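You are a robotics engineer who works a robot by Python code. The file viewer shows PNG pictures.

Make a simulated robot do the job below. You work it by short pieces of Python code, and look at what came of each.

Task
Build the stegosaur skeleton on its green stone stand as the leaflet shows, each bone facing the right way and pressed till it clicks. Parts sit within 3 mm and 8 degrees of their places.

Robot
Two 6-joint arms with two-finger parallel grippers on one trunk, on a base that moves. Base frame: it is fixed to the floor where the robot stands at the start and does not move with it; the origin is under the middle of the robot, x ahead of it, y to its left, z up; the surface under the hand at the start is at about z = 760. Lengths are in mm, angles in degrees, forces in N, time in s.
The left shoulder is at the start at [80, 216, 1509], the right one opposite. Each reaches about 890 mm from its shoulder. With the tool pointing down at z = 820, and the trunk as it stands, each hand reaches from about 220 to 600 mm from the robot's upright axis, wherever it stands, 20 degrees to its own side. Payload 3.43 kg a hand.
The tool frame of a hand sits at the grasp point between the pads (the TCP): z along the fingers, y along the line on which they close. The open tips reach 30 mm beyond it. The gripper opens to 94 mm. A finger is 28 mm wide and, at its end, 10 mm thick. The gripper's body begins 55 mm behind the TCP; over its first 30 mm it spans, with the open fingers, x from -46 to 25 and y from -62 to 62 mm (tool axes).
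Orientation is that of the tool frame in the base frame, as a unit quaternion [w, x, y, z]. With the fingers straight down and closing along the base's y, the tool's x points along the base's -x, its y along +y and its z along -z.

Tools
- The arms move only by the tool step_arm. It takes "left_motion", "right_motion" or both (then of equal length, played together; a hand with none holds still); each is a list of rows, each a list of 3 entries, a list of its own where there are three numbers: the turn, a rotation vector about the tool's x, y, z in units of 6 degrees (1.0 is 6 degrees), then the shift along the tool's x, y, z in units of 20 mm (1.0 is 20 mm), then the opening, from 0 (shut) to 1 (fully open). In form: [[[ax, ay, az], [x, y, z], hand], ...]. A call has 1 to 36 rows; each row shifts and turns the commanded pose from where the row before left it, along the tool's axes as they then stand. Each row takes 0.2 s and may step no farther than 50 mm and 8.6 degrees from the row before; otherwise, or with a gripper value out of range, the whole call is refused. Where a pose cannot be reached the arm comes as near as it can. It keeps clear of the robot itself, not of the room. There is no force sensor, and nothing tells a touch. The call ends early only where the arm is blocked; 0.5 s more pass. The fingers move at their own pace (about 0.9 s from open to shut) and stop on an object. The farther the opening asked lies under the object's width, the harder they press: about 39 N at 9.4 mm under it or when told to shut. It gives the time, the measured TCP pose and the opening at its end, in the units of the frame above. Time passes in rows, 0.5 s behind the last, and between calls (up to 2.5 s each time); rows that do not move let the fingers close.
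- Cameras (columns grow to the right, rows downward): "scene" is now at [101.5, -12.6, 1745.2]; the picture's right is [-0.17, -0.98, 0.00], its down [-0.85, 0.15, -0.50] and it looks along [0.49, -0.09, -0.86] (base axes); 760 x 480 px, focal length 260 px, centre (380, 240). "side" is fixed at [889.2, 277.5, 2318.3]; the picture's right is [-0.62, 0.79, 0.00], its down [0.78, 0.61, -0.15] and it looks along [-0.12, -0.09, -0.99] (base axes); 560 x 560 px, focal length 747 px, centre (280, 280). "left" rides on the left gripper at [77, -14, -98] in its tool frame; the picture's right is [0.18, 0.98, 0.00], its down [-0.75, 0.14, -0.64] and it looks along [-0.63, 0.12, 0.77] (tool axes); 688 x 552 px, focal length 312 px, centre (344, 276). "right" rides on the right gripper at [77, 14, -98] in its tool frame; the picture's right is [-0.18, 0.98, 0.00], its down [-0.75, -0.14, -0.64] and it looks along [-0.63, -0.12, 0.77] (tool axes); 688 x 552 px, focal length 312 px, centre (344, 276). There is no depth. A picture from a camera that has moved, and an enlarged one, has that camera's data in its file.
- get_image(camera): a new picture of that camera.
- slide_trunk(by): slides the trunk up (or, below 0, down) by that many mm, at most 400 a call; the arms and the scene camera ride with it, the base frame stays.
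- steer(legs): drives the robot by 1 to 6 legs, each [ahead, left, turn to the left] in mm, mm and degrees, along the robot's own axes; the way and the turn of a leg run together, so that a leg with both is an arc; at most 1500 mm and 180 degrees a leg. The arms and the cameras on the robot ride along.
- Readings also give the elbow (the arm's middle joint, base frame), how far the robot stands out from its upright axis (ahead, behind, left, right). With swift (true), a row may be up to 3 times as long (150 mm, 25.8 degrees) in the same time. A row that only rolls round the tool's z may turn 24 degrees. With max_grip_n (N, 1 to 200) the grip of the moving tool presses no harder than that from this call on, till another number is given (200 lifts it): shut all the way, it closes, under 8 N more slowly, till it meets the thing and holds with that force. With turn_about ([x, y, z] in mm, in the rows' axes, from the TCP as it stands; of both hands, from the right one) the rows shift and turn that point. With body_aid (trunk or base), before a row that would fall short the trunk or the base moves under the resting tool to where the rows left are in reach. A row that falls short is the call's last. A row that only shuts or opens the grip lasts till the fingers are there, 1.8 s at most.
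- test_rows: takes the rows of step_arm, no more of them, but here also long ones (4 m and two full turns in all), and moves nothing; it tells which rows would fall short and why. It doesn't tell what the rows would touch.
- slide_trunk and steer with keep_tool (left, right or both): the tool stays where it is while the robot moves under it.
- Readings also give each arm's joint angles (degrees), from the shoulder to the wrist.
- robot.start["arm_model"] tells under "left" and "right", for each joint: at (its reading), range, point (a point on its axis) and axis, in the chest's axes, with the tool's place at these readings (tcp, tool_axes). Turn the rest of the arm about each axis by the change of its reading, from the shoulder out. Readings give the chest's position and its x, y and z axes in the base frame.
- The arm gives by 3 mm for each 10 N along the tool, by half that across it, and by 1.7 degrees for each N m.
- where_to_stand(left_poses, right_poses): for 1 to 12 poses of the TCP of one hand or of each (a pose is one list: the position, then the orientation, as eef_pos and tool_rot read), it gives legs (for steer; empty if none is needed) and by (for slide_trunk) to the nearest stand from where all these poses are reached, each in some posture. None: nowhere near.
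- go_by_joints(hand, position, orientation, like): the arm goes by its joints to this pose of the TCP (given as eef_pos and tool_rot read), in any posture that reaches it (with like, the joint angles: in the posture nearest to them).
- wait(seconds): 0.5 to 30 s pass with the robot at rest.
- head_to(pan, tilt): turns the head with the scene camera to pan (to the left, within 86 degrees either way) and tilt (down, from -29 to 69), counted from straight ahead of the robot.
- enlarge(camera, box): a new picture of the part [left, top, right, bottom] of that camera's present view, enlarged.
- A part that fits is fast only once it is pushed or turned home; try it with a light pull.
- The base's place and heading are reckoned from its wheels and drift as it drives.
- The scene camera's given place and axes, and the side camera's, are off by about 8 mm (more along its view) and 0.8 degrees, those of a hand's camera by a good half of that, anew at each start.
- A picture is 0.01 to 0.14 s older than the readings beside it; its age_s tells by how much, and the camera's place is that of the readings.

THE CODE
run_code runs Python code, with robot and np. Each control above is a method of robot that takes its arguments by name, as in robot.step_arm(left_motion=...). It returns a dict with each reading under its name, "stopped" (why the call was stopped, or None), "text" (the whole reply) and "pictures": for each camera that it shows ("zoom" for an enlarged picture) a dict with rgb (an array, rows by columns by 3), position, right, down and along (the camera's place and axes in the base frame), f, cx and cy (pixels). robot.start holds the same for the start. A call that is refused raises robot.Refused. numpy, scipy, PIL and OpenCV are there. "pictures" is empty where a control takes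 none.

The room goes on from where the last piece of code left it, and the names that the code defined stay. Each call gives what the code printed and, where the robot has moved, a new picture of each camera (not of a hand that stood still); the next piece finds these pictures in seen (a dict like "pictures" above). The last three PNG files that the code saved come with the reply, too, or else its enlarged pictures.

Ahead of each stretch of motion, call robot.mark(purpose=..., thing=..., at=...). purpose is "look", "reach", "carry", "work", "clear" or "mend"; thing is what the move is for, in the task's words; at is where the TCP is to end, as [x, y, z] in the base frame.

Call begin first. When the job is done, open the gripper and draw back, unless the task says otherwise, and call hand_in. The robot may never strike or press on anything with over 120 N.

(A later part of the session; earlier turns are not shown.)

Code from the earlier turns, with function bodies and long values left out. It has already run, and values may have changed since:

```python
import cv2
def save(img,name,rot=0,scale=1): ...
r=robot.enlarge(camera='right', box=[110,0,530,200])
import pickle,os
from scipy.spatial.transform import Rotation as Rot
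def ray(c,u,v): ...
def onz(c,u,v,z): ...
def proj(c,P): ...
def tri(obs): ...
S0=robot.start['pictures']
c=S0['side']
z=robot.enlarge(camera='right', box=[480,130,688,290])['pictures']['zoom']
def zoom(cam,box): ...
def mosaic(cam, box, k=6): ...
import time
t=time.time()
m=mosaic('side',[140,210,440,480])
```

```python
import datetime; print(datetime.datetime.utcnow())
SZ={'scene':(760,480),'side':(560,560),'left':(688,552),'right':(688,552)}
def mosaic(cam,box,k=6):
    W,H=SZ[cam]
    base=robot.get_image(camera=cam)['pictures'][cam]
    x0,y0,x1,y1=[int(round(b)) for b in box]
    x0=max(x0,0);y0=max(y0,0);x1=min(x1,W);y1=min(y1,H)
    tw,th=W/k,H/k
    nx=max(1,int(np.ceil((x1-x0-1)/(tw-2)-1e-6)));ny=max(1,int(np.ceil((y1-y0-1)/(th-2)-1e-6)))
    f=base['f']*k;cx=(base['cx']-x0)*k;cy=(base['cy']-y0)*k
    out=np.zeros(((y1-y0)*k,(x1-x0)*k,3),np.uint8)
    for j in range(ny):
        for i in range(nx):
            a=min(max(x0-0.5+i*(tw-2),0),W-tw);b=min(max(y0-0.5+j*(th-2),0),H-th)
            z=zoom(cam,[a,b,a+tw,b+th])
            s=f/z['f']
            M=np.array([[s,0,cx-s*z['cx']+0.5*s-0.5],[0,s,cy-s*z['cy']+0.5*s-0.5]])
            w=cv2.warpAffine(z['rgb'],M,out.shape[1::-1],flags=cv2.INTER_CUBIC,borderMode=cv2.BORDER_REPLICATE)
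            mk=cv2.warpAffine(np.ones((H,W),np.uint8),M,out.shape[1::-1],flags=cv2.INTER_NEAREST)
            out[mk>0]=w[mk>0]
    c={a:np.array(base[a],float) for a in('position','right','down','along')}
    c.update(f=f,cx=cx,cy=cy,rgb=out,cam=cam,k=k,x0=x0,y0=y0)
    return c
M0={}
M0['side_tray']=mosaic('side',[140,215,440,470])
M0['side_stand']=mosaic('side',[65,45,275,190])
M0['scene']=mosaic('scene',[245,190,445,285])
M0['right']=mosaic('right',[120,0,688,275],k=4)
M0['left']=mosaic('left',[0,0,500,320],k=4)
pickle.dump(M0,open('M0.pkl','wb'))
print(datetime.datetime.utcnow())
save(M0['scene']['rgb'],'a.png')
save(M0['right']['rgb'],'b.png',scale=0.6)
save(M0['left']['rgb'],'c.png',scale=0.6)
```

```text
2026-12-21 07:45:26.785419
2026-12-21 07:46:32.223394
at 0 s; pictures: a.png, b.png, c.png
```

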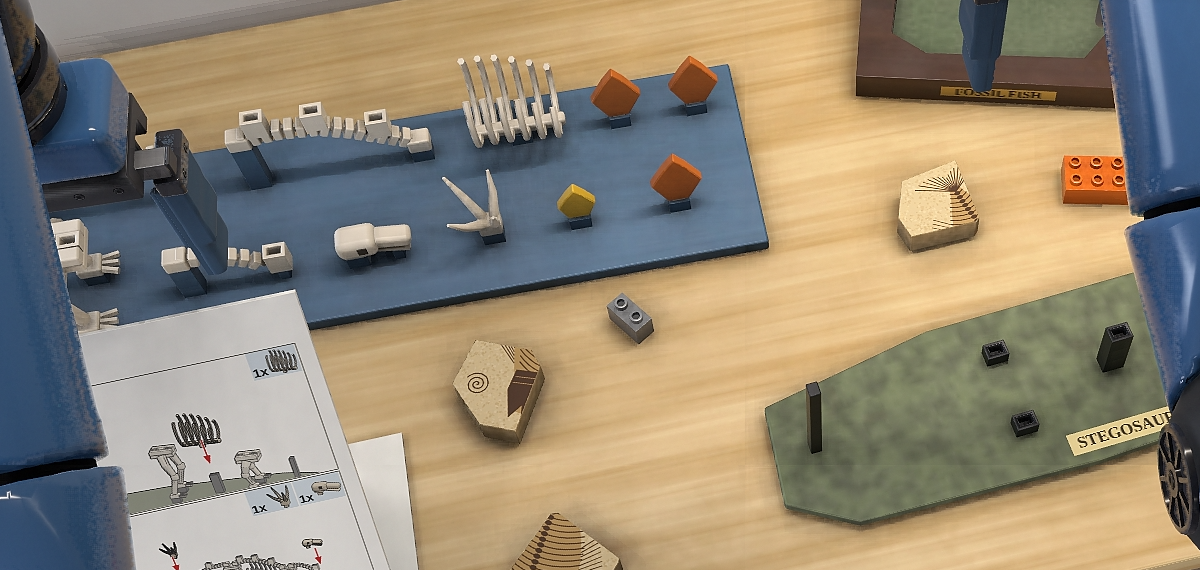

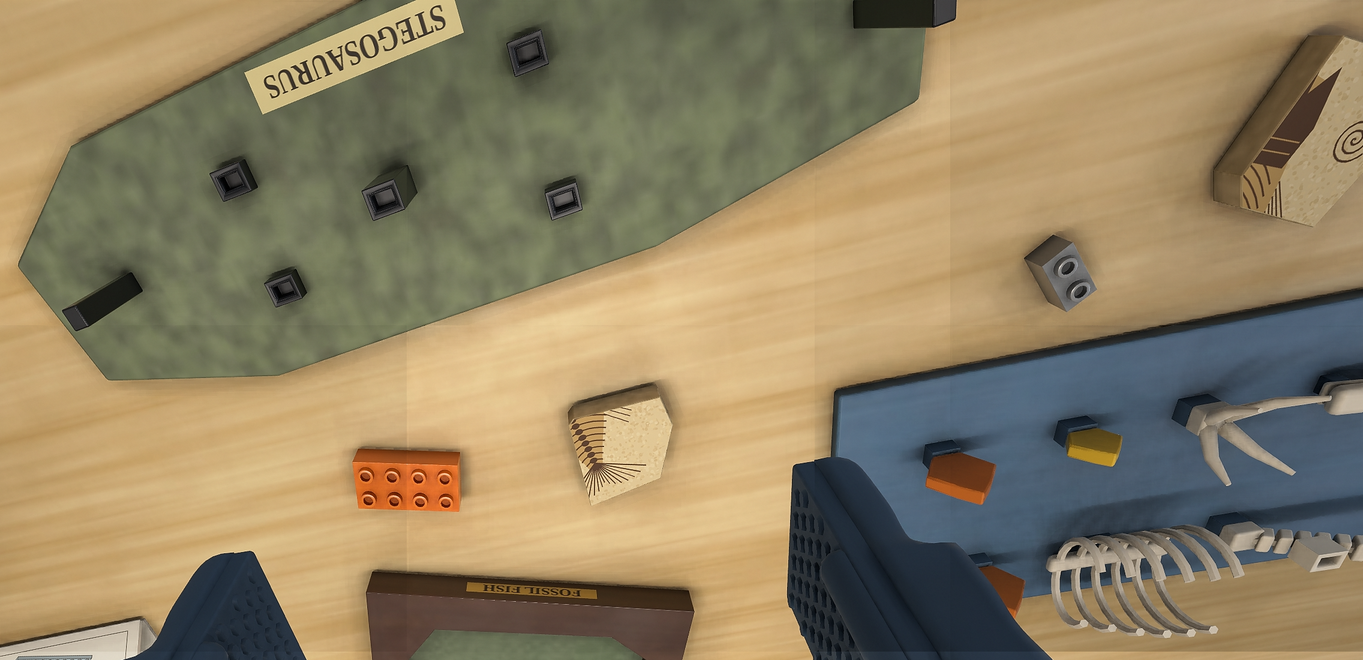

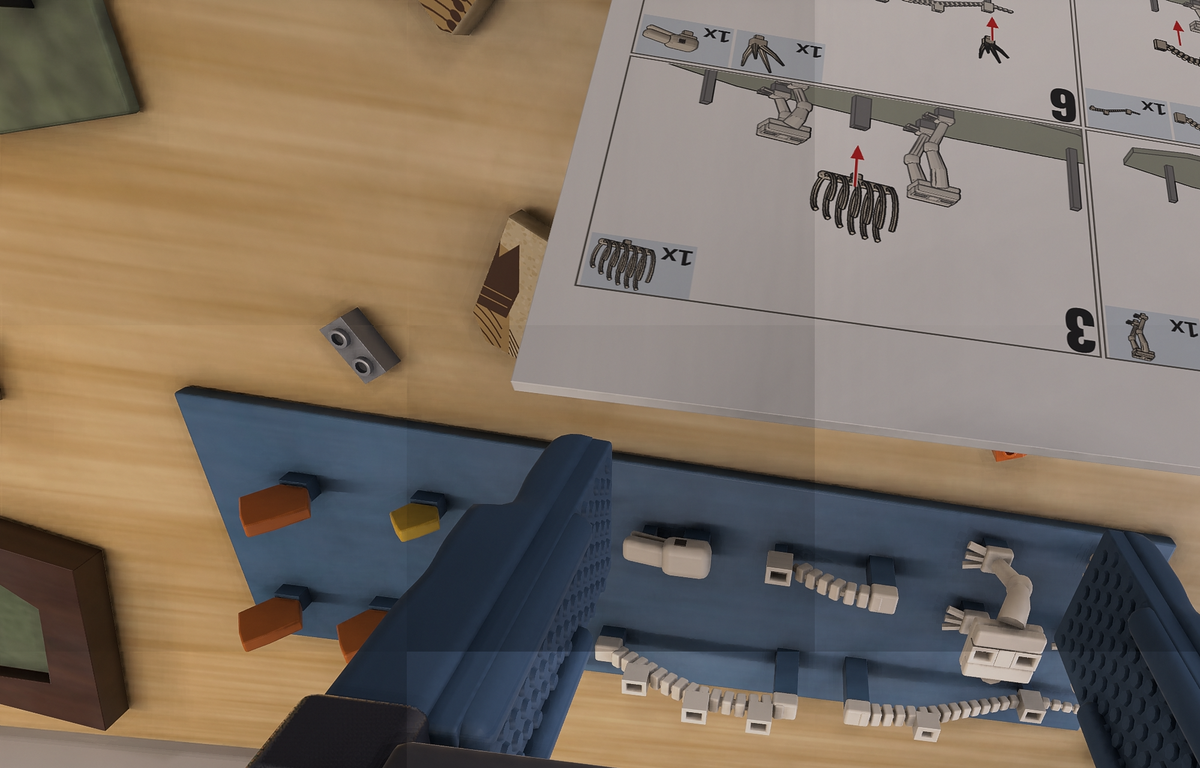

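```python
def Rdown(yaw,tilt=0):
    # tool z down, tool x at heading yaw (deg) in base
    a=np.radians(yaw);x=np.array([np.cos(a),np.sin(a),0]);z=np.array([0,0,-1.]);y=np.cross(z,x)
    return np.stack([x,y,z],1)@Rot.from_euler('y',tilt,degrees=True).as_matrix()
def R2q(R):
    q=Rot.from_matrix(R).as_quat();return [float(q[3]),float(q[0]),float(q[1]),float(q[2])]
def q2R(q):
    return Rot.from_quat([q[1],q[2],q[3],q[0]]).as_matrix()
def pose(p,yaw): return [float(a) for a in p]+R2q(Rdown(yaw))
L=[pose([727,497,880],90),pose([830,400,830],90),pose([835,230,840],90),pose([745,307,820],90),pose([565,-240,880],97),pose([585,-400,860],97),pose([550,-170,890],97)]
Rr=[pose([749,202,810],90),pose([588,-445,860],97),pose([845,-50,820],90),pose([840,89,830],90),pose([550,-90,880],97)]
for kw in (dict(left_poses=L),dict(right_poses=Rr),dict(left_poses=L,right_poses=Rr),dict(left_poses=L+[pose([588,-445,860],97),pose([845,-50,820],90)]),dict(left_poses=[pose([950,216,800],90)]),dict(left_poses=[pose([1020,216,800],90)]),dict(left_poses=[pose([1080,216,800],90)])):
    try:
        r=robot.where_to_stand(**kw);print(r['text'])
    except Exception as e: print('ERR',e)
```

```text
legs: None
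by: None
legs: [[225.0, 0.0, 0.0], [0.0, 0.0, 30.0]]
by: -100.0
legs: None
by: None
legs: None
by: None
legs: [[225.0, 75.0, 0.0], [0.0, 0.0, -60.0]]
by: -300.0
legs: [[225.0, 150.0, 0.0], [0.0, 0.0, -60.0]]
by: -300.0
legs: None
by: None
at 0 s; pictures: scene, side
```

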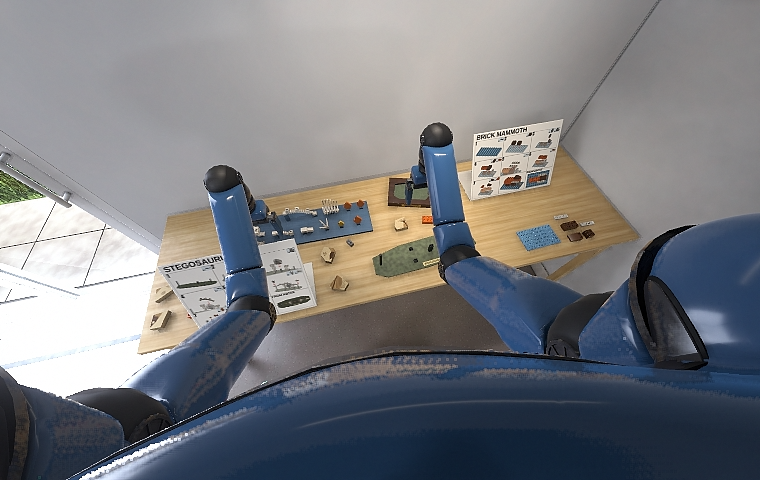

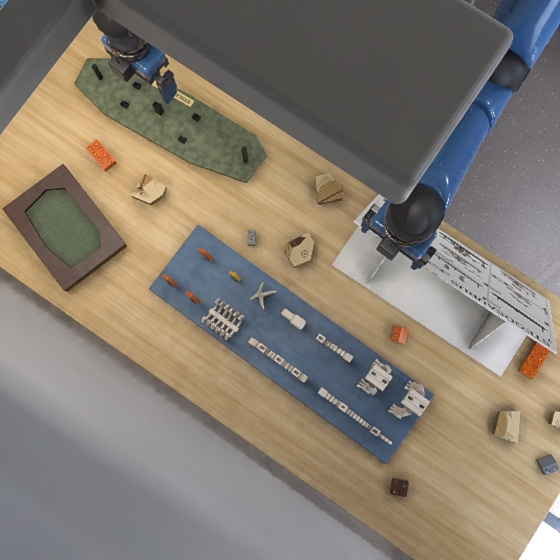

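```python
from scipy.optimize import least_squares
AM=robot.start['arm_model']
def fk(side,q):
    m=AM[side];R=np.eye(3);t=np.zeros(3);pts=[]
    for i in range(7):
        p=np.array(m['point'][i]);a=np.array(m['axis'][i]);pts.append(R@p+t)
        if np.linalg.norm(a)<0.5: continue
        Ri=Rot.from_rotvec(a/np.linalg.norm(a)*np.radians(q[i]-m['at'][i])).as_matrix()
        t=R@(p-Ri@p)+t;R=R@Ri
    return R@np.array(m['tcp'])+t,R@np.array(m['tool_axes']).T,np.array(pts)
# planar table
L1=np.hypot(np.hypot(193.7,24.1),307.5);L2=np.hypot(np.hypot(300.9,37.5),101.5)
off=np.degrees(np.arcsin(0.4252))-np.degrees(np.arctan2(101.5,np.hypot(300.9,37.5)))
print(L1,L2,off)
def planar(r,dz):
    d=np.hypot(r,dz)
    if d>L1+L2-0.5: return None
    g=np.arctan2(dz,r);a=np.arccos((L1**2+d*d-L2**2)/(2*L1*d))
    e=np.array([L1*np.cos(g-a),L1*np.sin(g-a)])
    fe=np.degrees(np.arctan2(dz-e[1],r-e[0]))
    ue=np.degrees(g-a)
    q2=26.56+(ue+57.6);q4=88.58+((fe-ue)-(18.5+57.6));q6=-90-(fe+off)
    return q2,q4,q6,e
for dz in (-100,-150,-200,-250,-300,-350,-400):
    ok=[r for r in range(150,700,5) if planar(r,dz) and planar(r,dz)[2]>-114 and 2<planar(r,dz)[1]<147 and planar(r,dz)[0]>-66]
    print(dz,ok[0],ok[-1],planar(ok[-1],dz)[:3])
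print(fk('left',[0,26.56,0,88.58,0,-115.15,0])[:2])
```

```text
364.2207435059129 319.7644601890585 6.656285472395972
-100 615 675 (np.float64(72.04006128303024), np.float64(20.380234448300328), np.float64(-92.43658120372653))
-150 575 665 (np.float64(67.06700105222633), np.float64(21.85438726322539), np.float64(-88.93767378784769))
-200 520 650 (np.float64(61.314472706060016), np.float64(24.767282320232624), np.float64(-86.0980404986886))
-250 150 635 (np.float64(59.06203220430628), np.float64(20.19921278382867), np.float64(-79.27753046053091))
-300 150 610 (np.float64(52.016984149565246), np.float64(25.22136270203886), np.float64(-77.25463232400007))
-350 150 585 (np.float64(48.88644721058169), np.float64(21.854387263225377), np.float64(-70.75711994620303))
-400 150 550 (np.float64(42.38982829000878), np.float64(24.767282320232624), np.float64(-67.17339608263737))
(array([ 578.02,  215.68, -410.8 ]), array([[-1., -0.,  0.],
       [-0.,  1.,  0.],
       [-0.,  0., -1.]]))
at 0 s; pictures: none, as the robot has not moved
```

```python
def sd(u,v): return (140+u/3.6,210+v/3.6)
def sd2(u,v): return (65+u/4.8,20+v/4.8)
def lf(u,v): return (u/2.4,v/2.4)
def rt(u,v): return (120+u/2.4,v/2.4)
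def sc(u,v): return (245+u/6,190+v/6)
obs={
'foreF':dict(side=sd(841,589),left=lf(982,657),scene=sc(67,240)),
'foreR':dict(side=sd(877,617),left=lf(1025,661)),
'neckS':dict(side=sd(651,462),left=lf(778,575),scene=sc(275,248)),
'back3':dict(side=sd(440,496),left=lf(634,687),scene=sc(375,116),right=rt(1326,560)),
'back2':dict(side=sd(501,540),left=lf(693,715),scene=sc(311,108)),
'back1':dict(side=sd(562,585),left=lf(758,727),scene=sc(251,116)),
'tail1':dict(side=sd(731,709),left=lf(927,734)),
'tail2':dict(side=sd(846,797),left=lf(1032,715)),
'stud1':dict(side=sd(402,84),left=lf(362,366),scene=sc(621.5,302),right=rt(1079,291)),
'stud2':dict(side=sd(401,110),left=lf(340,338),scene=sc(635.5,316),right=rt(1067,267)),
'trayNR':dict(side=sd(209,53),left=lf(176,393),scene=sc(767,242),right=rt(836,394)),
'trayFR':dict(side=sd(33,284),scene=sc(729,66)),
'trayNL':dict(side=sd(1058,665),left=lf(1175,544)),
'hindFar':dict(side=sd2(562,569),scene=sc(995,349),right=rt(563,201)),
'hindNear':dict(side=sd2(630,463),scene=sc(1025,418.5),right=rt(528,52)),
'ribS':dict(side=sd2(439,405),scene=sc(1119,329.5),right=rt(384,200)),
'foreFar':dict(side=sd2(285,401),right=rt(283,289)),
'foreNear':dict(side=sd2(344,311),right=rt(231,181)),
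'postT':dict(side=sd2(859,618),scene=sc(813,386),right=rt(945,10)),
'postN':dict(side=sd2(139,221),right=rt(76,317)),
'standC':dict(side=sd2(873,778),scene=sc(765,408),right=rt(918,99),left=lf(137,112)),
'standD':dict(side=sd2(602,686),scene=sc(930,329),right=rt(658,245)),
'spkA':dict(side=sd(401,320),scene=sc(489,170),right=rt(1227,484)),
'spkB':dict(side=sd(445,353),scene=sc(444,178),right=rt(1293,473)),
'spkC':dict(side=sd(489,293),scene=sc(448,226),right=rt(1329,397)),
'o1':dict(side=sd(229,154),scene=sc(673,155),right=rt(986,501),left=lf(244,532)),
'yel':dict(side=sd(338,235),scene=sc(573,184),right=rt(1114,463),left=lf(402,538)),
'ribRF':dict(side=sd(312,448),scene=sc(461,62),right=rt(1213,630)),
'ribFF':dict(side=sd(231,389),scene=sc(548,67),right=rt(1083,623)),
}
cams=['side','scene','left','right']
def adj(c,d):
    R=Rot.from_rotvec(np.radians(d[3:])).as_matrix()
    o={k:v for k,v in c.items()}
    o['position']=np.array(c['position'])+d[:3]
    for k in('right','down','along'): o[k]=R@np.array(c[k])
    return o
names=list(obs)
P0=np.array([tri([(S0[c],*uv) for c,uv in obs[n].items()])[0] for n in names])
def res(x):
    cs={c:adj(S0[c],x[6*i:6*i+6]) for i,c in enumerate(cams)};P=x[24:].reshape(-1,3);r=[]
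    for n,p in zip(names,P):
        for c,uv in obs[n].items(): r+=list((proj(cs[c],p)[0]-uv)/0.3)
    for i,c in enumerate(cams):
        s=1 if i<2 else 0.55
        r+=list(x[6*i:6*i+3]/(6*s))+list(x[6*i+3:6*i+6]/(0.5*s))
    return np.array(r)
so=least_squares(res,np.r_[np.zeros(24),P0.ravel()],loss='soft_l1')
print(so.x[:24].reshape(4,6),np.sqrt(np.mean(res(so.x)**2)))
PT=dict(zip(names,so.x[24:].reshape(-1,3)))
C0={c:adj(S0[c],so.x[6*i:6*i+6]) for i,c in enumerate(cams)}
for n in names: print(n,PT[n],[np.round(np.linalg.norm(proj(C0[c],PT[n])[0]-uv),2) for c,uv in obs[n].items()])
```

```text
[[ -2.98   4.21  -0.05  -0.17  -0.22  -0.6 ]
 [ -4.64   3.27   4.05   0.79  -0.13  -0.36]
 [  1.56  -6.04   2.85  -0.06   0.51  -0.02]
 [  0.51   1.03 -10.93   0.03  -0.02   0.35]] 2.539514502276386
foreF [749.48 396.56 860.78] [np.float64(0.11), np.float64(0.18), np.float64(0.31)]
foreR [748.88 422.14 859.57] [np.float64(0.67), np.float64(0.26)]
neckS [751.9  274.5  804.96] [np.float64(0.09), np.float64(0.12), np.float64(0.38)]
back3 [840.35 192.92 827.23] [np.float64(0.28), np.float64(0.31), np.float64(0.2), np.float64(0.17)]
back2 [839.27 234.64 847.87] [np.float64(0.28), np.float64(0.19), np.float64(0.26)]
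back1 [838.52 276.43 851.6 ] [np.float64(0.07), np.float64(0.07), np.float64(0.03)]
tail1 [835.59 389.46 840.09] [np.float64(0.08), np.float64(0.06)]
tail2 [834.34 470.65 807.18] [np.float64(0.04), np.float64(0.03)]
stud1 [674.56  35.7  783.99] [np.float64(7.19), np.float64(0.13), np.float64(0.02), np.float64(0.11)]
stud2 [661.99  26.96 783.16] [np.float64(7.11), np.float64(0.13), np.float64(0.09), np.float64(0.11)]
trayNR [714.28 -78.4  769.53] [np.float64(0.34), np.float64(1.27), np.float64(0.44), np.float64(0.56)]
trayFR [884.39 -74.11 768.28] [np.float64(0.03), np.float64(0.08)]
trayNL [701.21 526.42 773.29] [np.float64(0.22), np.float64(0.13)]
hindFar [ 588.44 -219.55  781.54] [np.float64(0.13), np.float64(0.25), np.float64(0.09)]
hindNear [ 530.74 -225.9   781.98] [np.float64(0.12), np.float64(0.19), np.float64(0.08)]
ribS [ 568.87 -297.66  816.7 ] [np.float64(0.12), np.float64(0.09), np.float64(0.06)]
foreFar [ 601.83 -368.81  779.41] [np.float64(0.06), np.float64(0.03)]
foreNear [ 552.49 -374.65  779.34] [np.float64(0.07), np.float64(0.04)]
postT [544.29 -81.09 858.84] [np.float64(0.27), np.float64(0.11), np.float64(0.05)]
postN [ 586.44 -449.18  833.13] [np.float64(0.09), np.float64(0.05)]
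standC [579.39 -51.4  768.62] [np.float64(1.05), np.float64(0.17), np.float64(0.06), np.float64(0.09)]
standD [ 617.84 -174.8   771.24] [np.float64(0.11), np.float64(0.93), np.float64(0.06)]
spkA [776.2  114.95 828.06] [np.float64(0.62), np.float64(0.16), np.float64(0.16)]
spkB [775.25 146.74 828.65] [np.float64(0.04), np.float64(0.13), np.float64(0.05)]
spkC [733.49 145.85 828.37] [np.float64(0.07), np.float64(0.22), np.float64(0.03)]
o1 [758.13 -17.25 836.76] [np.float64(1.13), np.float64(0.22), np.float64(0.27), np.float64(0.59)]
yel [757.93  57.29 818.78] [np.float64(0.16), np.float64(0.21), np.float64(0.1), np.float64(0.18)]
ribRF [861.54 123.8  851.4 ] [np.float64(0.57), np.float64(0.4), np.float64(0.13)]
ribFF [863.21  64.48 828.18] [np.float64(0.11), np.float64(0.39), np.float64(0.09)]
at 0 s; pictures: none, as the robot has not moved
```

```python
obs['stud1']['side'],obs['stud2']['side']=obs['stud2']['side'],obs['stud1']['side']
so=least_squares(res,np.r_[np.zeros(24),P0.ravel()],loss='soft_l1')
print(so.x[:24].reshape(4,6),np.sqrt(np.mean(res(so.x)**2)))
PT=dict(zip(names,so.x[24:].reshape(-1,3)))
D0={c:so.x[6*i:6*i+6] for i,c in enumerate(cams)}
C0={c:adj(S0[c],D0[c]) for i,c in enumerate(cams)}
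for n in names: print(n,PT[n],np.array([np.linalg.norm(proj(C0[c],PT[n])[0]-uv) for c,uv in obs[n].items()]))
def rectify(c,O,U,V,w,h,s):
    jj,ii=np.meshgrid(np.arange(int(w*s))+0.5,np.arange(int(h*s))+0.5)
    P=O+jj.reshape(-1,1)/s*U+ii.reshape(-1,1)/s*V
    uv=proj(c,P).reshape(jj.shape+(2,)).astype(np.float32)-0.5
    return cv2.remap(c['rgb'],uv[...,0],uv[...,1],cv2.INTER_CUBIC)
TR=tri([(C0['scene'],294,238.5),(C0['left'],214.5,161)])[0];TL=tri([(C0['scene'],157,267),(C0['side'],557,352)])[0];BR=onz(C0['scene'],316.5,305,764)
print(TR,TL,BR)
ml=adj(mosaic('side',[410,215,560,360]),D0['side'])
U=(TR-TL)/np.linalg.norm(TR-TL);V=(BR-TR)/np.linalg.norm(BR-TR)
save(rectify(ml,TL,U,V,330,310,3.5),'a.png')
def crop(c,P,half,out=450,rot=0):
    uv=proj(c,P)[0];d=(np.array(P)-c['position'])@c['along'];hp=half*c['f']/d;s=out/(2*hp)
    M=cv2.getRotationMatrix2D((uv[0]-0.5,uv[1]-0.5),rot,s);M[:,2]+=np.array([out/2-0.5,out/2-0.5])-(uv-0.5)
    return cv2.warpAffine(c['rgb'],M,(out,out),flags=cv2.INTER_CUBIC)
MA={k:adj(v,D0[v['cam']]) for k,v in M0.items()}
P=np.array([755,125,805.])
save(np.hstack([crop(MA['side_tray'],P,40),crop(MA['scene'],P,40),crop(MA['right'],P,40,rot=180)]),'b.png')
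save(np.vstack([rectify(MA['scene'],np.array([844,130,870.]),np.array([0.02,-1,0]),np.array([0,0,-1]),220,110,5),rectify(MA['scene'],np.array([755,170,870.]),np.array([0.02,-1,0]),np.array([0,0,-1]),220,110,5)]),'c.png')
```

```text
[[ -2.95   4.05   0.02  -0.16  -0.22  -0.6 ]
 [ -4.71   3.22   3.91   0.8   -0.13  -0.36]
 [  1.67  -6.02   2.87  -0.07   0.54  -0.01]
 [  0.44   1.07 -11.11   0.03  -0.02   0.34]] 0.8062626973526914
foreF [749.47 396.63 860.54] [0.11 0.18 0.3 ]
foreR [748.87 422.22 859.33] [0.67 0.26]
neckS [751.89 274.54 804.71] [0.08 0.11 0.38]
back3 [840.36 192.94 826.98] [0.29 0.3  0.2  0.17]
back2 [839.28 234.68 847.64] [0.29 0.2  0.26]
back1 [838.53 276.47 851.35] [0.07 0.07 0.04]
tail1 [835.6  389.54 839.8 ] [0.08 0.07]
tail2 [834.35 470.77 806.85] [0.04 0.03]
stud1 [674.65  35.69 783.71] [0.03 0.01 0.01 0.01]
stud2 [661.82  26.87 783.15] [0.18 0.03 0.1  0.03]
trayNR [714.22 -78.43 769.4 ] [0.37 1.27 0.45 0.57]
trayFR [884.37 -74.11 768.06] [0.03 0.08]
trayNL [701.18 526.58 772.95] [0.21 0.13]
hindFar [ 588.38 -219.54  781.34] [0.13 0.25 0.09]
hindNear [ 530.67 -225.89  781.79] [0.12 0.19 0.08]
ribS [ 568.8  -297.65  816.52] [0.12 0.09 0.06]
foreFar [ 601.76 -368.82  779.18] [0.06 0.03]
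foreNear [ 552.41 -374.65  779.12] [0.07 0.04]
postT [544.24 -81.08 858.66] [0.28 0.11 0.05]
postN [ 586.36 -449.21  832.9 ] [0.09 0.05]
standC [579.32 -51.44 768.55] [1.01 0.16 0.07 0.08]
standD [ 617.79 -174.79  771.03] [0.11 0.94 0.06]
spkA [776.19 114.97 827.83] [0.63 0.16 0.16]
spkB [775.24 146.76 828.41] [0.05 0.13 0.06]
spkC [733.48 145.88 828.13] [0.06 0.22 0.03]
o1 [758.08 -17.26 836.59] [1.14 0.22 0.27 0.56]
yel [757.9   57.28 818.59] [0.15 0.2  0.1  0.17]
ribRF [861.54 123.81 851.17] [0.56 0.4  0.13]
ribFF [863.21  64.49 827.95] [0.11 0.39 0.08]
[ 570.09  198.24 1025.68] [ 544.27  612.   1030.24] [423.83 192.8  764.  ]
at 0 s; pictures: a.png, b.png, c.png
```

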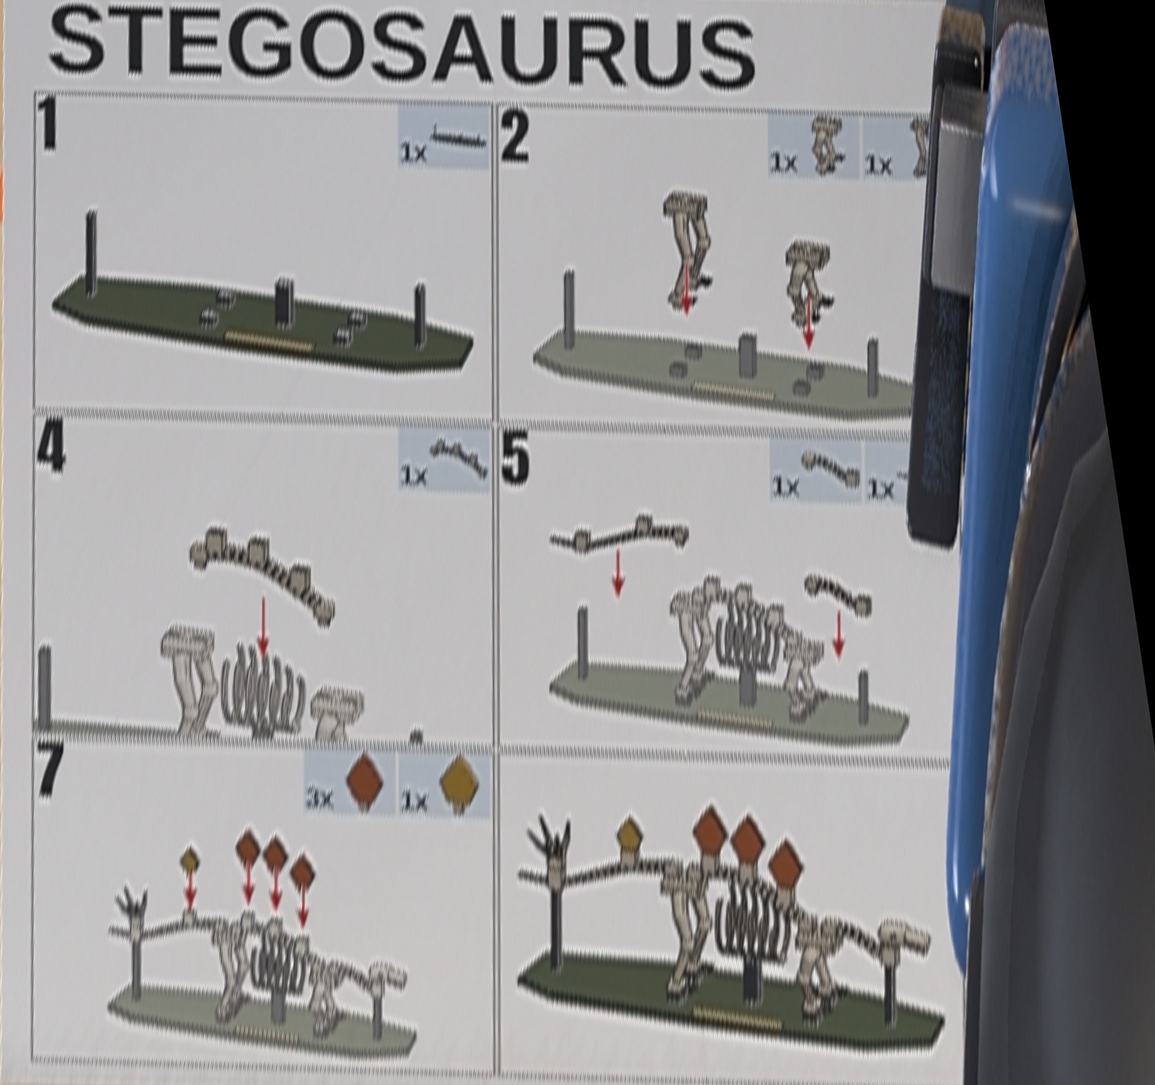

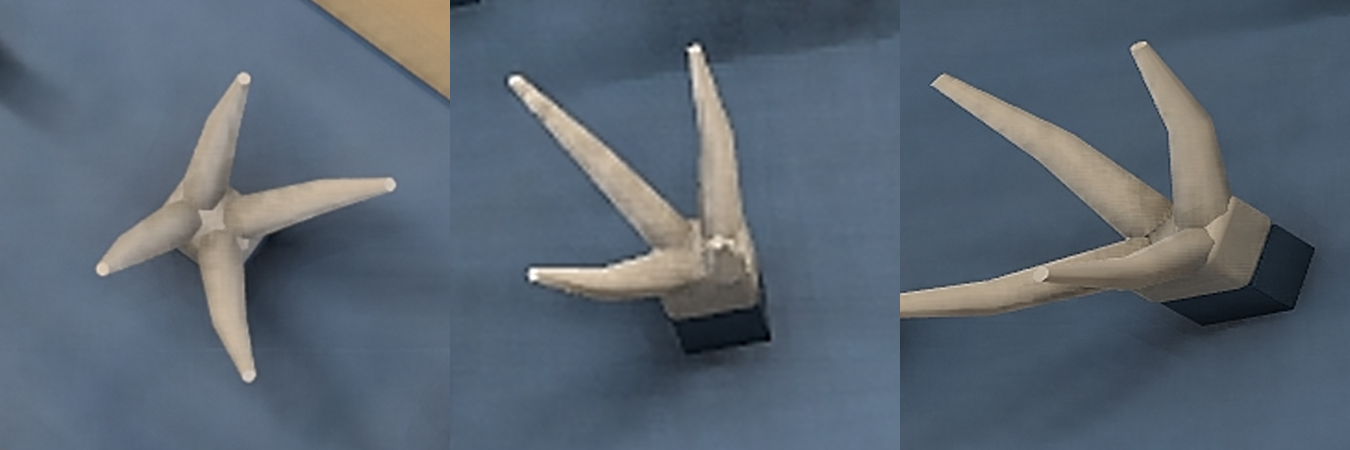

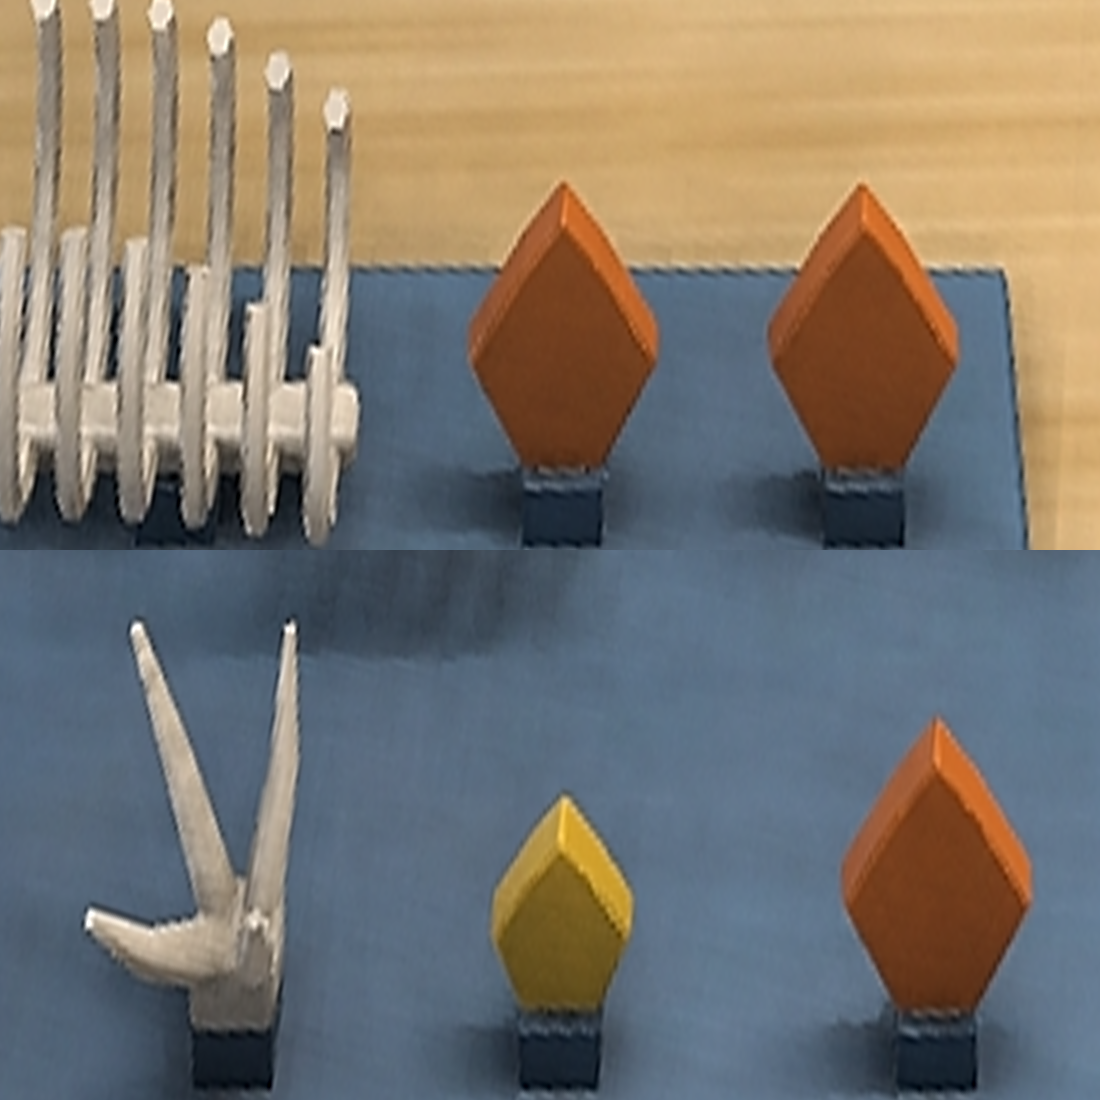

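```python
robot.mark(purpose='reach',thing='hind legs (drive up to the table)',at=[852,-85,1096])
r=robot.steer(legs=[[217,20,-30]])
print(r['text'])
```

```text
clock: 3.0
left_eef_pos: [851.5, -58.2, 1096.4]
left_tool_rot: [0.0, 0.241, 0.97, 0.0]
left_gripper_width: 93.8
left_joint angles: [7.1, 26.6, 0.0, 88.4, 0.0, -115.1, -7.1]
left_elbow: [567.7, 47.0, 1201.5]
right_eef_pos: [635.3, -525.7, 1115.8]
right_tool_rot: [0.001, 0.241, 0.971, 0.0]
right_gripper_width: 93.8
right_joint angles: [2.4, 31.3, 0.0, 84.0, 0.0, -115.2, -2.3]
right_elbow: [371.1, -372.7, 1218.0]
trunk travel left (down, up): [-840.0, 0.0]
robot x, y, heading: [215.4, -34.3, -27.8]
stands out: [648.0, 392.0, 358.0, 347.0]
chest position: [213.9, -34.4, 1508.1]
chest axes: [[0.8841, -0.4674, 0.0008], [0.4674, 0.8841, -0.0004], [-0.0005, 0.0007, 1.0]]
head pan, tilt: [-10.1, 59.8]
at 3 s; pictures: scene, right, left, side
```

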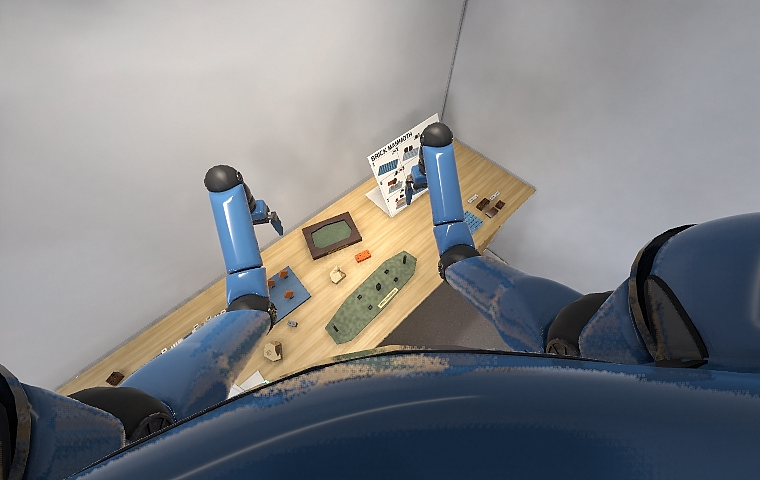

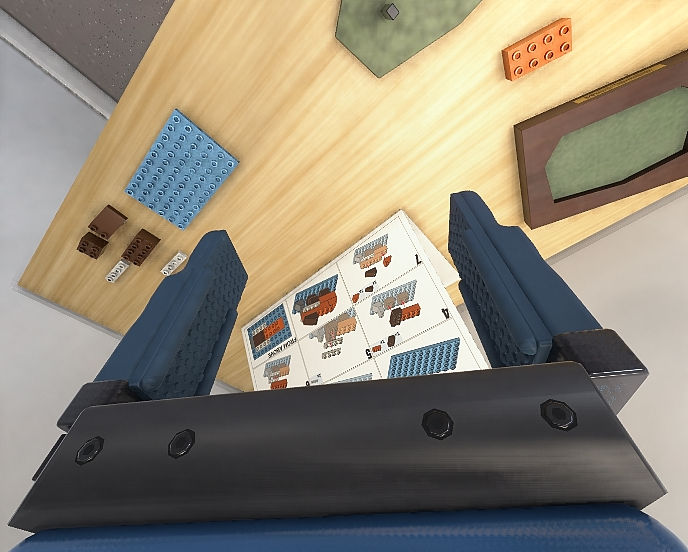

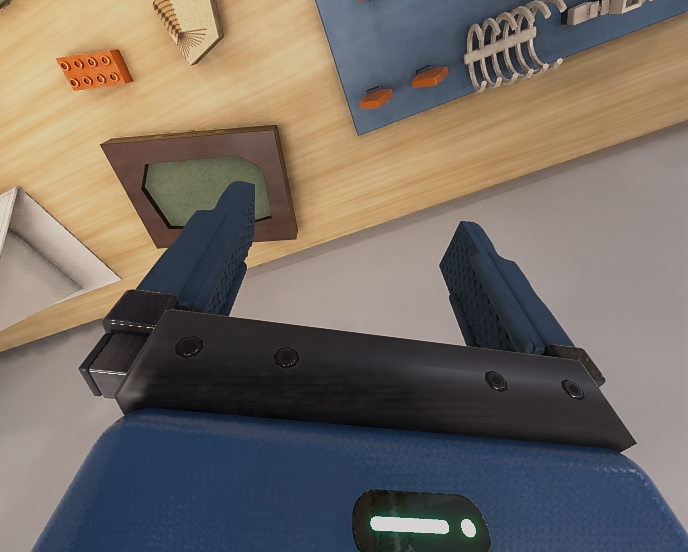

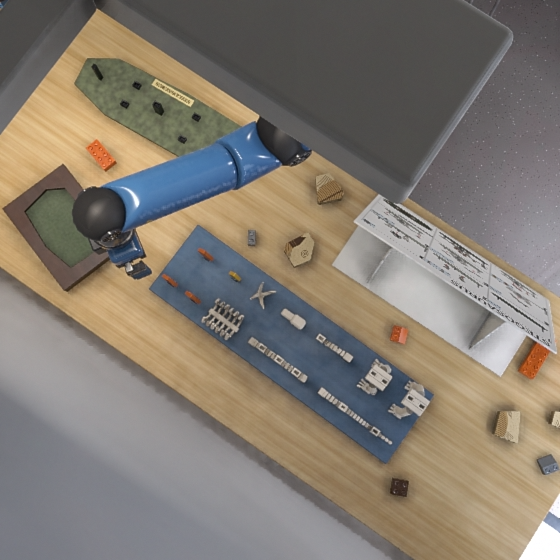

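```python
from scipy.spatial.transform import Slerp
ST=dict(r)
print({k:v for k,v in r.items() if k not in('pictures','text')})
MOUNT={}
for s in('left','right'):
    c=r['pictures'].get(s,seen[s]) if r.get('pictures') else seen[s]
    Rt=q2R(r[s+'_tool_rot']);Rc=np.stack([c['right'],c['down'],c['along']],1)
    print(s,Rt.T@(c['position']-np.array(r[s+'_eef_pos'])),'\n',Rt.T@Rc)
def mount(s):
    p=np.array([77,-14 if s=='left' else 14,-98.]);sg=1 if s=='left' else -1
    al=np.array([-0.6307,0.1185*sg,0.767]);al/=np.linalg.norm(al)
    ri=np.array([0.184*sg,0.983,0]);ri-=al*(ri@al);ri/=np.linalg.norm(ri)
    return p,np.stack([ri,np.cross(al,ri),al],1)
def camat(s,p,R):
    mp,mR=mount(s);Rc=R@mR
    return dict(position=p+R@mp,right=Rc[:,0],down=Rc[:,1],along=Rc[:,2],f=311.5,cx=344.,cy=276.)
def ik(side,p,R,chest=None,q0=None,zs=None):
    cp=np.array(ST['chest position'],float).copy();cR=np.array(ST['chest axes']).T
    if zs: cp[2]=zs
    pl=cR.T@(p-cp);Rl=cR.T@R
    rg=np.array(AM[side]['range']);idx=[0,1,3,4,5,6]
    q0=np.array(q0 if q0 is not None else ST[side+'_joint angles'],float)
    def f(x):
        q=np.zeros(7);q[idx]=x;a,b,_=fk(side,q)
        return np.r_[a-pl,100*Rot.from_matrix(b@Rl.T).as_rotvec()]
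    s=least_squares(f,np.clip(q0[idx],rg[idx,0]+.1,rg[idx,1]-.1),bounds=(rg[idx,0],rg[idx,1]))
    q=np.zeros(7);q[idx]=s.x
    return q,np.linalg.norm(s.fun),fk(side,q)[2]@cR.T+cp
def Rpoint(az,el):
    a,e=np.radians([az,el]);z=np.array([np.cos(a)*np.cos(e),np.sin(a)*np.cos(e),np.sin(e)])
    y=np.array([-np.sin(a),np.cos(a),0]);return np.stack([np.cross(y,z),y,z],1)
T={'hindN':[531,-226,782],'hindF':[588,-220,782],'foreN':[552,-375,780],'foreF':[602,-369,780],'rib':[569,-298,817],'hip':[560,-223,895],'sh':[577,-372,860],'neck':[586,-449,850],'tail':[544,-81,880],'plate':[565,-260,925]}
for cp,az,el in (([330,-560,970],50,-45),([330,-520,980],45,-42),([300,-480,980],40,-40)):
    R=Rpoint(az,el);p=np.array(cp)-R@mount('right')[0]
    q,e,pts=ik('right',p,R);print(cp,'tcp',p,'tip',p+30*R[:,2],q,e,'elbow',pts[3],'wrist',pts[5])
    c=camat('right',p,R);print({k:proj(c,np.array(v,float))[0].round().tolist() for k,v in T.items()})
```

```text
{'stopped': None, 'clock': 3.0, 'left_eef_pos': [851.5, -58.2, 1096.4], 'left_tool_rot': [0.0, 0.241, 0.97, 0.0], 'left_gripper_width': 93.8, 'left_joint angles': [7.1, 26.6, 0.0, 88.4, 0.0, -115.1, -7.1], 'left_elbow': [567.7, 47.0, 1201.5], 'right_eef_pos': [635.3, -525.7, 1115.8], 'right_tool_rot': [0.001, 0.241, 0.971, 0.0], 'right_gripper_width': 93.8, 'right_joint angles': [2.4, 31.3, 0.0, 84.0, 0.0, -115.2, -2.3], 'right_elbow': [371.1, -372.7, 1218.0], 'trunk travel left (down, up)': [-840.0, 0.0], 'robot x, y, heading': [215.4, -34.3, -27.8], 'stands out': [648.0, 392.0, 358.0, 347.0], 'chest position': [213.9, -34.4, 1508.1], 'chest axes': [[0.8841, -0.4674, 0.0008], [0.4674, 0.8841, -0.0004], [-0.0005, 0.0007, 1.0]], 'head pan, tilt': [-10.1, 59.8]}
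left [ 76.93 -13.92 -98.2 ] 
 [[ 0.18 -0.75 -0.63]
 [ 0.98  0.14  0.12]
 [-0.   -0.64  0.77]]
right [ 77.56  15.71 -97.94] 
 [[-0.19 -0.75 -0.63]
 [ 0.98 -0.14 -0.12]
 [ 0.   -0.64  0.77]]
[330, -560, 970] tcp [ 420.27 -474.21  955.15] tip [ 433.9  -457.96  933.94] [  38.19   -0.05    0.     88.39   41.58 -106.89 -110.19] 4.698302563318213e-13 elbow [ 198.58 -296.12 1146.04] wrist [ 327.09 -585.26 1100.14]
{'hindN': [412.0, 146.0], 'hindF': [381.0, 166.0], 'foreN': [305.0, 115.0], 'foreF': [284.0, 141.0], 'rib': [354.0, 173.0], 'hip': [408.0, 239.0], 'sh': [303.0, 203.0], 'neck': [223.0, 184.0], 'tail': [468.0, 232.0], 'plate': [390.0, 263.0]}
[330, -520, 980] tcp [ 427.83 -441.97  971.65] tip [ 443.59 -426.21  951.57] [  36.74   -5.81    0.     96.07   46.34 -104.65 -103.17] 2.1407413722810488e-11 elbow [ 183.74 -262.68 1144.15] wrist [ 320.1  -549.7  1108.85]
{'hindN': [416.0, 101.0], 'hindF': [384.0, 127.0], 'foreN': [288.0, 67.0], 'foreF': [271.0, 101.0], 'rib': [350.0, 135.0], 'hip': [413.0, 208.0], 'sh': [290.0, 168.0], 'neck': [198.0, 147.0], 'tail': [484.0, 200.0], 'plate': [392.0, 234.0]}
[300, -480, 980] tcp [ 404.42 -410.65  975.99] tip [ 422.03 -395.88  956.71] [  40.19  -13.52    0.    103.     48.47 -103.42 -102.18] 2.6345529554340737e-13 elbow [ 165.46 -217.36 1147.37] wrist [ 284.12 -511.6  1107.8 ]
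{'hindN': [398.0, 85.0], 'hindF': [370.0, 114.0], 'foreN': [255.0, 59.0], 'foreF': [246.0, 94.0], 'rib': [327.0, 124.0], 'hip': [396.0, 197.0], 'sh': [262.0, 162.0], 'neck': [166.0, 146.0], 'tail': [480.0, 185.0], 'plate': [372.0, 225.0]}
at 3 s; pictures: none, as the robot has not moved
```

```python
def meas(s,r=None):
    r=r or ST
    return np.array(r[s+'_eef_pos'],float),q2R(r[s+'_tool_rot'])
def tool_from_cam(s,c):
    mp,mR=mount(s);Rc=np.stack([c['right'],c['down'],c['along']],1)
    R=Rot.from_matrix(Rc@mR.T).as_matrix();return np.array(c['position'])-R@mp,R
CMD={s:list(tool_from_cam(s,seen[s]))+[1.0] for s in('left','right')}
def dense(start,wps,rnd=40):
    W=[start]+list(wps);P=[np.array(w[0],float) for w in W]
    pts=[P[0]];par=[0.]
    for i in range(1,len(P)):
        if i<len(P)-1:
            a,b,c=P[i-1],P[i],P[i+1];la,lc=np.linalg.norm(b-a),np.linalg.norm(c-b)
            rr=W[i][3] if len(W[i])>3 else rnd
            fa=min(0.5,rr/max(la,1e-6));fc=min(0.5,rr/max(lc,1e-6))
            A=b+(a-b)*fa;C=b+(c-b)*fc
            for t in np.linspace(0,1,21)[1:]:
                pts.append(pts[-1]*0+(1-t)*prev+t*A if i>1 else (1-t)*P[0]+t*A);par.append((1-t)*(pp if i>1 else 0)+t*(i-fa))
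            for t in np.linspace(0,1,21)[1:]:
                pts.append((1-t)**2*A+2*t*(1-t)*b+t*t*C);par.append(i-fa+t*(fa+fc))
            prev=C;pp=i+fc
        else:
            s0=pts[-1];p0=par[-1]
            for t in np.linspace(0,1,41)[1:]:
                pts.append((1-t)*s0+t*P[i]);par.append((1-t)*p0+t*i)
    par=np.clip(np.array(par),0,len(P)-1)
    Rs=Slerp(np.arange(len(P)),Rot.from_matrix([w[1] for w in W]))(par)
    op=np.interp(par,np.arange(len(P)),[w[2] for w in W])
    return np.array(pts),Rs,op
def path(side,wps,n=None,vmax=42,amax=7.5,rnd=40,ease=True):
    pts,Rs,op=dense(CMD[side],wps,rnd)
    d=np.maximum(np.linalg.norm(np.diff(pts,axis=0),axis=1)/vmax,np.degrees((Rs[:-1].inv()*Rs[1:]).magnitude())/amax)+1e-7
    s=np.r_[0,np.cumsum(d)];L=s[-1]
    def prof(n):
        v=np.ones(n)
        if ease:
            for k,f in enumerate((0.35,0.7)):
                if k<n: v[k]=min(v[k],f);v[n-1-k]=min(v[n-1-k],f)
        return v
    if n is None:
        n=1
        while prof(n).sum()<L-1e-4 and n<200: n+=1
    v=prof(n);ss=np.minimum(np.cumsum(v)/v.sum()*L,L)
    sl=Slerp(s,Rs)
    return [(np.array([np.interp(x,s,pts[:,k]) for k in range(3)]),sl(x).as_matrix(),float(np.interp(x,s,op))) for x in ss]
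def rows(side,poses):
    p,R,_=CMD[side][:3];out=[]
    for P,Rn,o in poses:
        out.append([[float(a) for a in np.degrees(Rot.from_matrix(R.T@Rn).as_rotvec())/6],[float(a) for a in R.T@(P-p)/20],float(np.clip(o,0,1))]);p,R=P,Rn
    return out
LOG=[]
def run(left=None,right=None,test=False,**kw):
    global ST
    a={}
    if left is not None: a['left_motion']=rows('left',left)
    if right is not None: a['right_motion']=rows('right',right)
    if test:
        r=robot.test_rows(**a);print(r['text']);return r
    r=robot.step_arm(**a,**kw);ST=dict(r)
    for s,ps in(('left',left),('right',right)):
        if ps is not None:
            CMD[s]=list(ps[-1][:3])
            p,R=meas(s);msg=f"{s}: cmd {CMD[s][0]} meas-cmd {p-CMD[s][0]} rot {np.degrees(Rot.from_matrix(R@CMD[s][1].T).as_rotvec())} w {r[s+'_gripper_width']}"
            if s in r['pictures']:
                p2,R2=tool_from_cam(s,r['pictures'][s]);msg+=f" | cam-cmd {p2-CMD[s][0]} rot {np.degrees(Rot.from_matrix(R2@CMD[s][1].T).as_rotvec())}"
            print(msg,'q',r[s+'_joint angles'])
    print('t',r['clock'],'stopped',r['stopped'],'chest',r['chest position'])
    if r['stopped']: print(r['text'])
    LOG.append({k:v for k,v in r.items() if k!='pictures'})
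    return r
# clearance of the left arm to the leaflet
LF=np.array([[424+ (146)*b-24*a,193+419*a,764+268*b] for a in np.linspace(0,1,43) for b in np.linspace(0,1,28)])
def segd(P,a,b):
    t=np.clip((P-a)@(b-a)/((b-a)@(b-a)),0,1);return np.linalg.norm(P-a-t[:,None]*(b-a),axis=1).min()
def check(side,poses,zs=None,every=1):
    q=None;out=[]
    for P,R,o in [ps[:3] for ps in poses][::every]:
        q,e,pts=ik(side,P,R,q0=q,zs=zs)
        cl=min(segd(LF,pts[1],pts[3])-58,segd(LF,pts[3],pts[4])-55,segd(LF,pts[4],pts[5])-45,segd(LF,pts[5],P-55*R[:,2])-80,segd(LF,P-55*R[:,2],P+30*R[:,2])-62)
        out.append(np.r_[P,q[[0,1,3,5,6]],e,cl])
    return np.array(out)
Ro=Rpoint(41,-37);po=np.array([315,-505,985.])-Ro@mount('right')[0]
print(po,ik('right',po,Ro)[:2])
pr=path('right',[(np.array([500,-500,1060.]),Slerp([0,1],Rot.from_matrix([CMD['right'][1],Ro]))(0.6).as_matrix(),1.),(po,Ro,1.)]);print(len(pr))
pl=path('left',[(np.array([800,230,1030.]),Rdown(91),1.)],n=len(pr));print(len(path('left',[(np.array([800,230,1030.]),Rdown(91),1.)])))
print(check('left',pl,every=2));print(check('right',pr,every=2))
run(pl,pr,test=True);
```

```text
[ 418.23 -433.82  987.52] (array([  40.44,   -8.66,    0.  ,   99.22,   51.51, -105.68, -101.4 ]), np.float64(2.2456465180094675e-11))
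14
11
[[ 850.14  -49.79 1094.69    7.92   25.77   89.31 -115.     -9.72    0.24  158.98]
 [ 842.89   -9.31 1085.33   12.21   22.18   93.23 -115.    -22.6     0.87  139.19]
 [ 834.35   38.31 1074.32   17.69   18.92   96.2  -115.    -38.18    0.31  122.69]
 [ 825.82   85.94 1063.31   23.58   16.29   98.03 -114.37  -54.18    0.    111.55]
 [ 817.28  133.56 1052.3    29.81   14.35   98.75 -113.14  -70.51    0.     98.52]
 [ 808.75  181.19 1041.29   36.23   13.24   98.26 -111.54  -87.03    0.     86.93]
 [ 801.49  221.67 1031.93   41.73   12.99   96.88 -109.91 -101.12    0.     79.36]]
[[ 629.09 -522.97 1113.17    2.85   29.3    86.92 -114.81   -4.15    0.    567.24]
 [ 597.33 -517.32 1100.09    6.67   21.01   97.37 -111.54  -14.27    0.    564.13]
 [ 559.97 -510.67 1084.7    12.63   12.4   105.51 -106.94  -27.71    0.    563.68]
 [ 524.   -503.76 1069.5    19.93    5.48  109.26 -103.27  -43.42    0.    561.68]
 [ 488.3  -489.   1048.48   27.39   -0.52  109.31 -101.39  -61.2     0.    554.8 ]
 [ 452.86 -461.85 1018.22   34.08   -5.92  105.98 -101.64  -80.8     0.    543.38]
 [ 424.14 -438.6   992.76   39.4    -8.38  100.57 -104.77  -97.88    0.    536.16]]
every row is in reach
at 3 s; pictures: scene, side
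```

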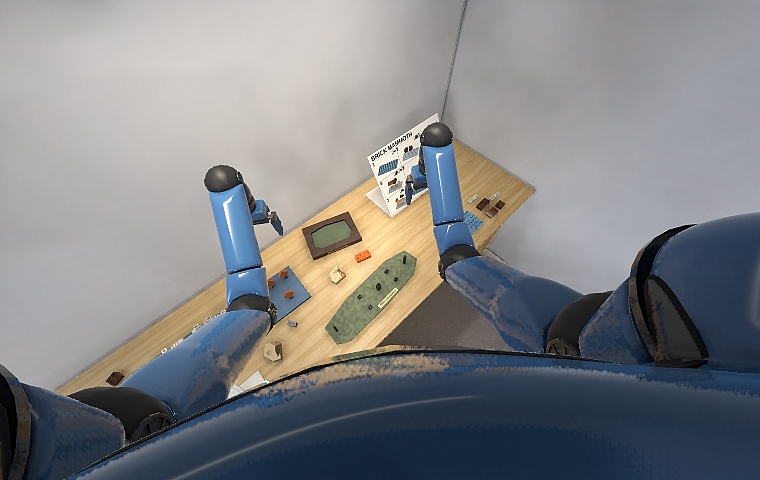

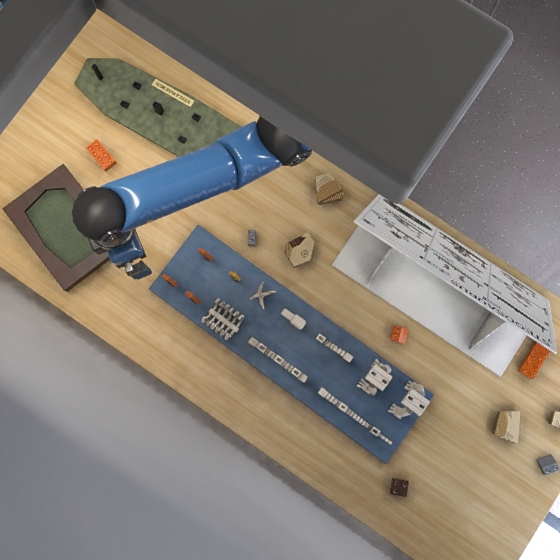

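```python
V={}
for k,v in M0.items(): V['0_'+k]=v
def snap(name,cam,box=None,k=4):
    W,H=SZ[cam]
    m=mosaic(cam,box or [0,0,W,H],k);m['state']={a:b for a,b in ST.items() if a not in('pictures','text')};m['cmd']={s:[np.array(x) for x in CMD[s][:3]] for s in CMD}
    V[name]=m;pickle.dump(m,open(f'v_{name}.pkl','wb'));return m
snap('1_scene','scene',[270,235,430,350],6)
snap('1_left','left',[40,0,688,140],4)
snap('1_right','right',[320,0,600,100],4)
snap('1_side','side',[65,45,240,170],6)
robot.mark(purpose='reach',thing='hind legs (right hand goes clear of the stand)',at=[800,230,1030])
r=run(pl,pr)
```

```text
left: cmd [ 800.  230. 1030.] meas-cmd [-0.5 -0.4  0.9] rot [-0.25  0.24  0.3 ] w 93.8 q [43.0, 13.2, 0.0, 96.5, 0.2, -109.9, -103.9]
right: cmd [ 418.23 -433.82  987.52] meas-cmd [-1.03 -0.68 -1.62] rot [ 0.07 -0.21 -0.08] w 93.8 q [40.7, -8.5, 0.0, 98.8, 51.6, -105.7, -101.8]
t 6.1 stopped None chest [214.5, -34.7, 1508.3]
at 6 s; pictures: scene, right, left, side, 113_zoom.png, 114_zoom.png, 115_zoom.png
```

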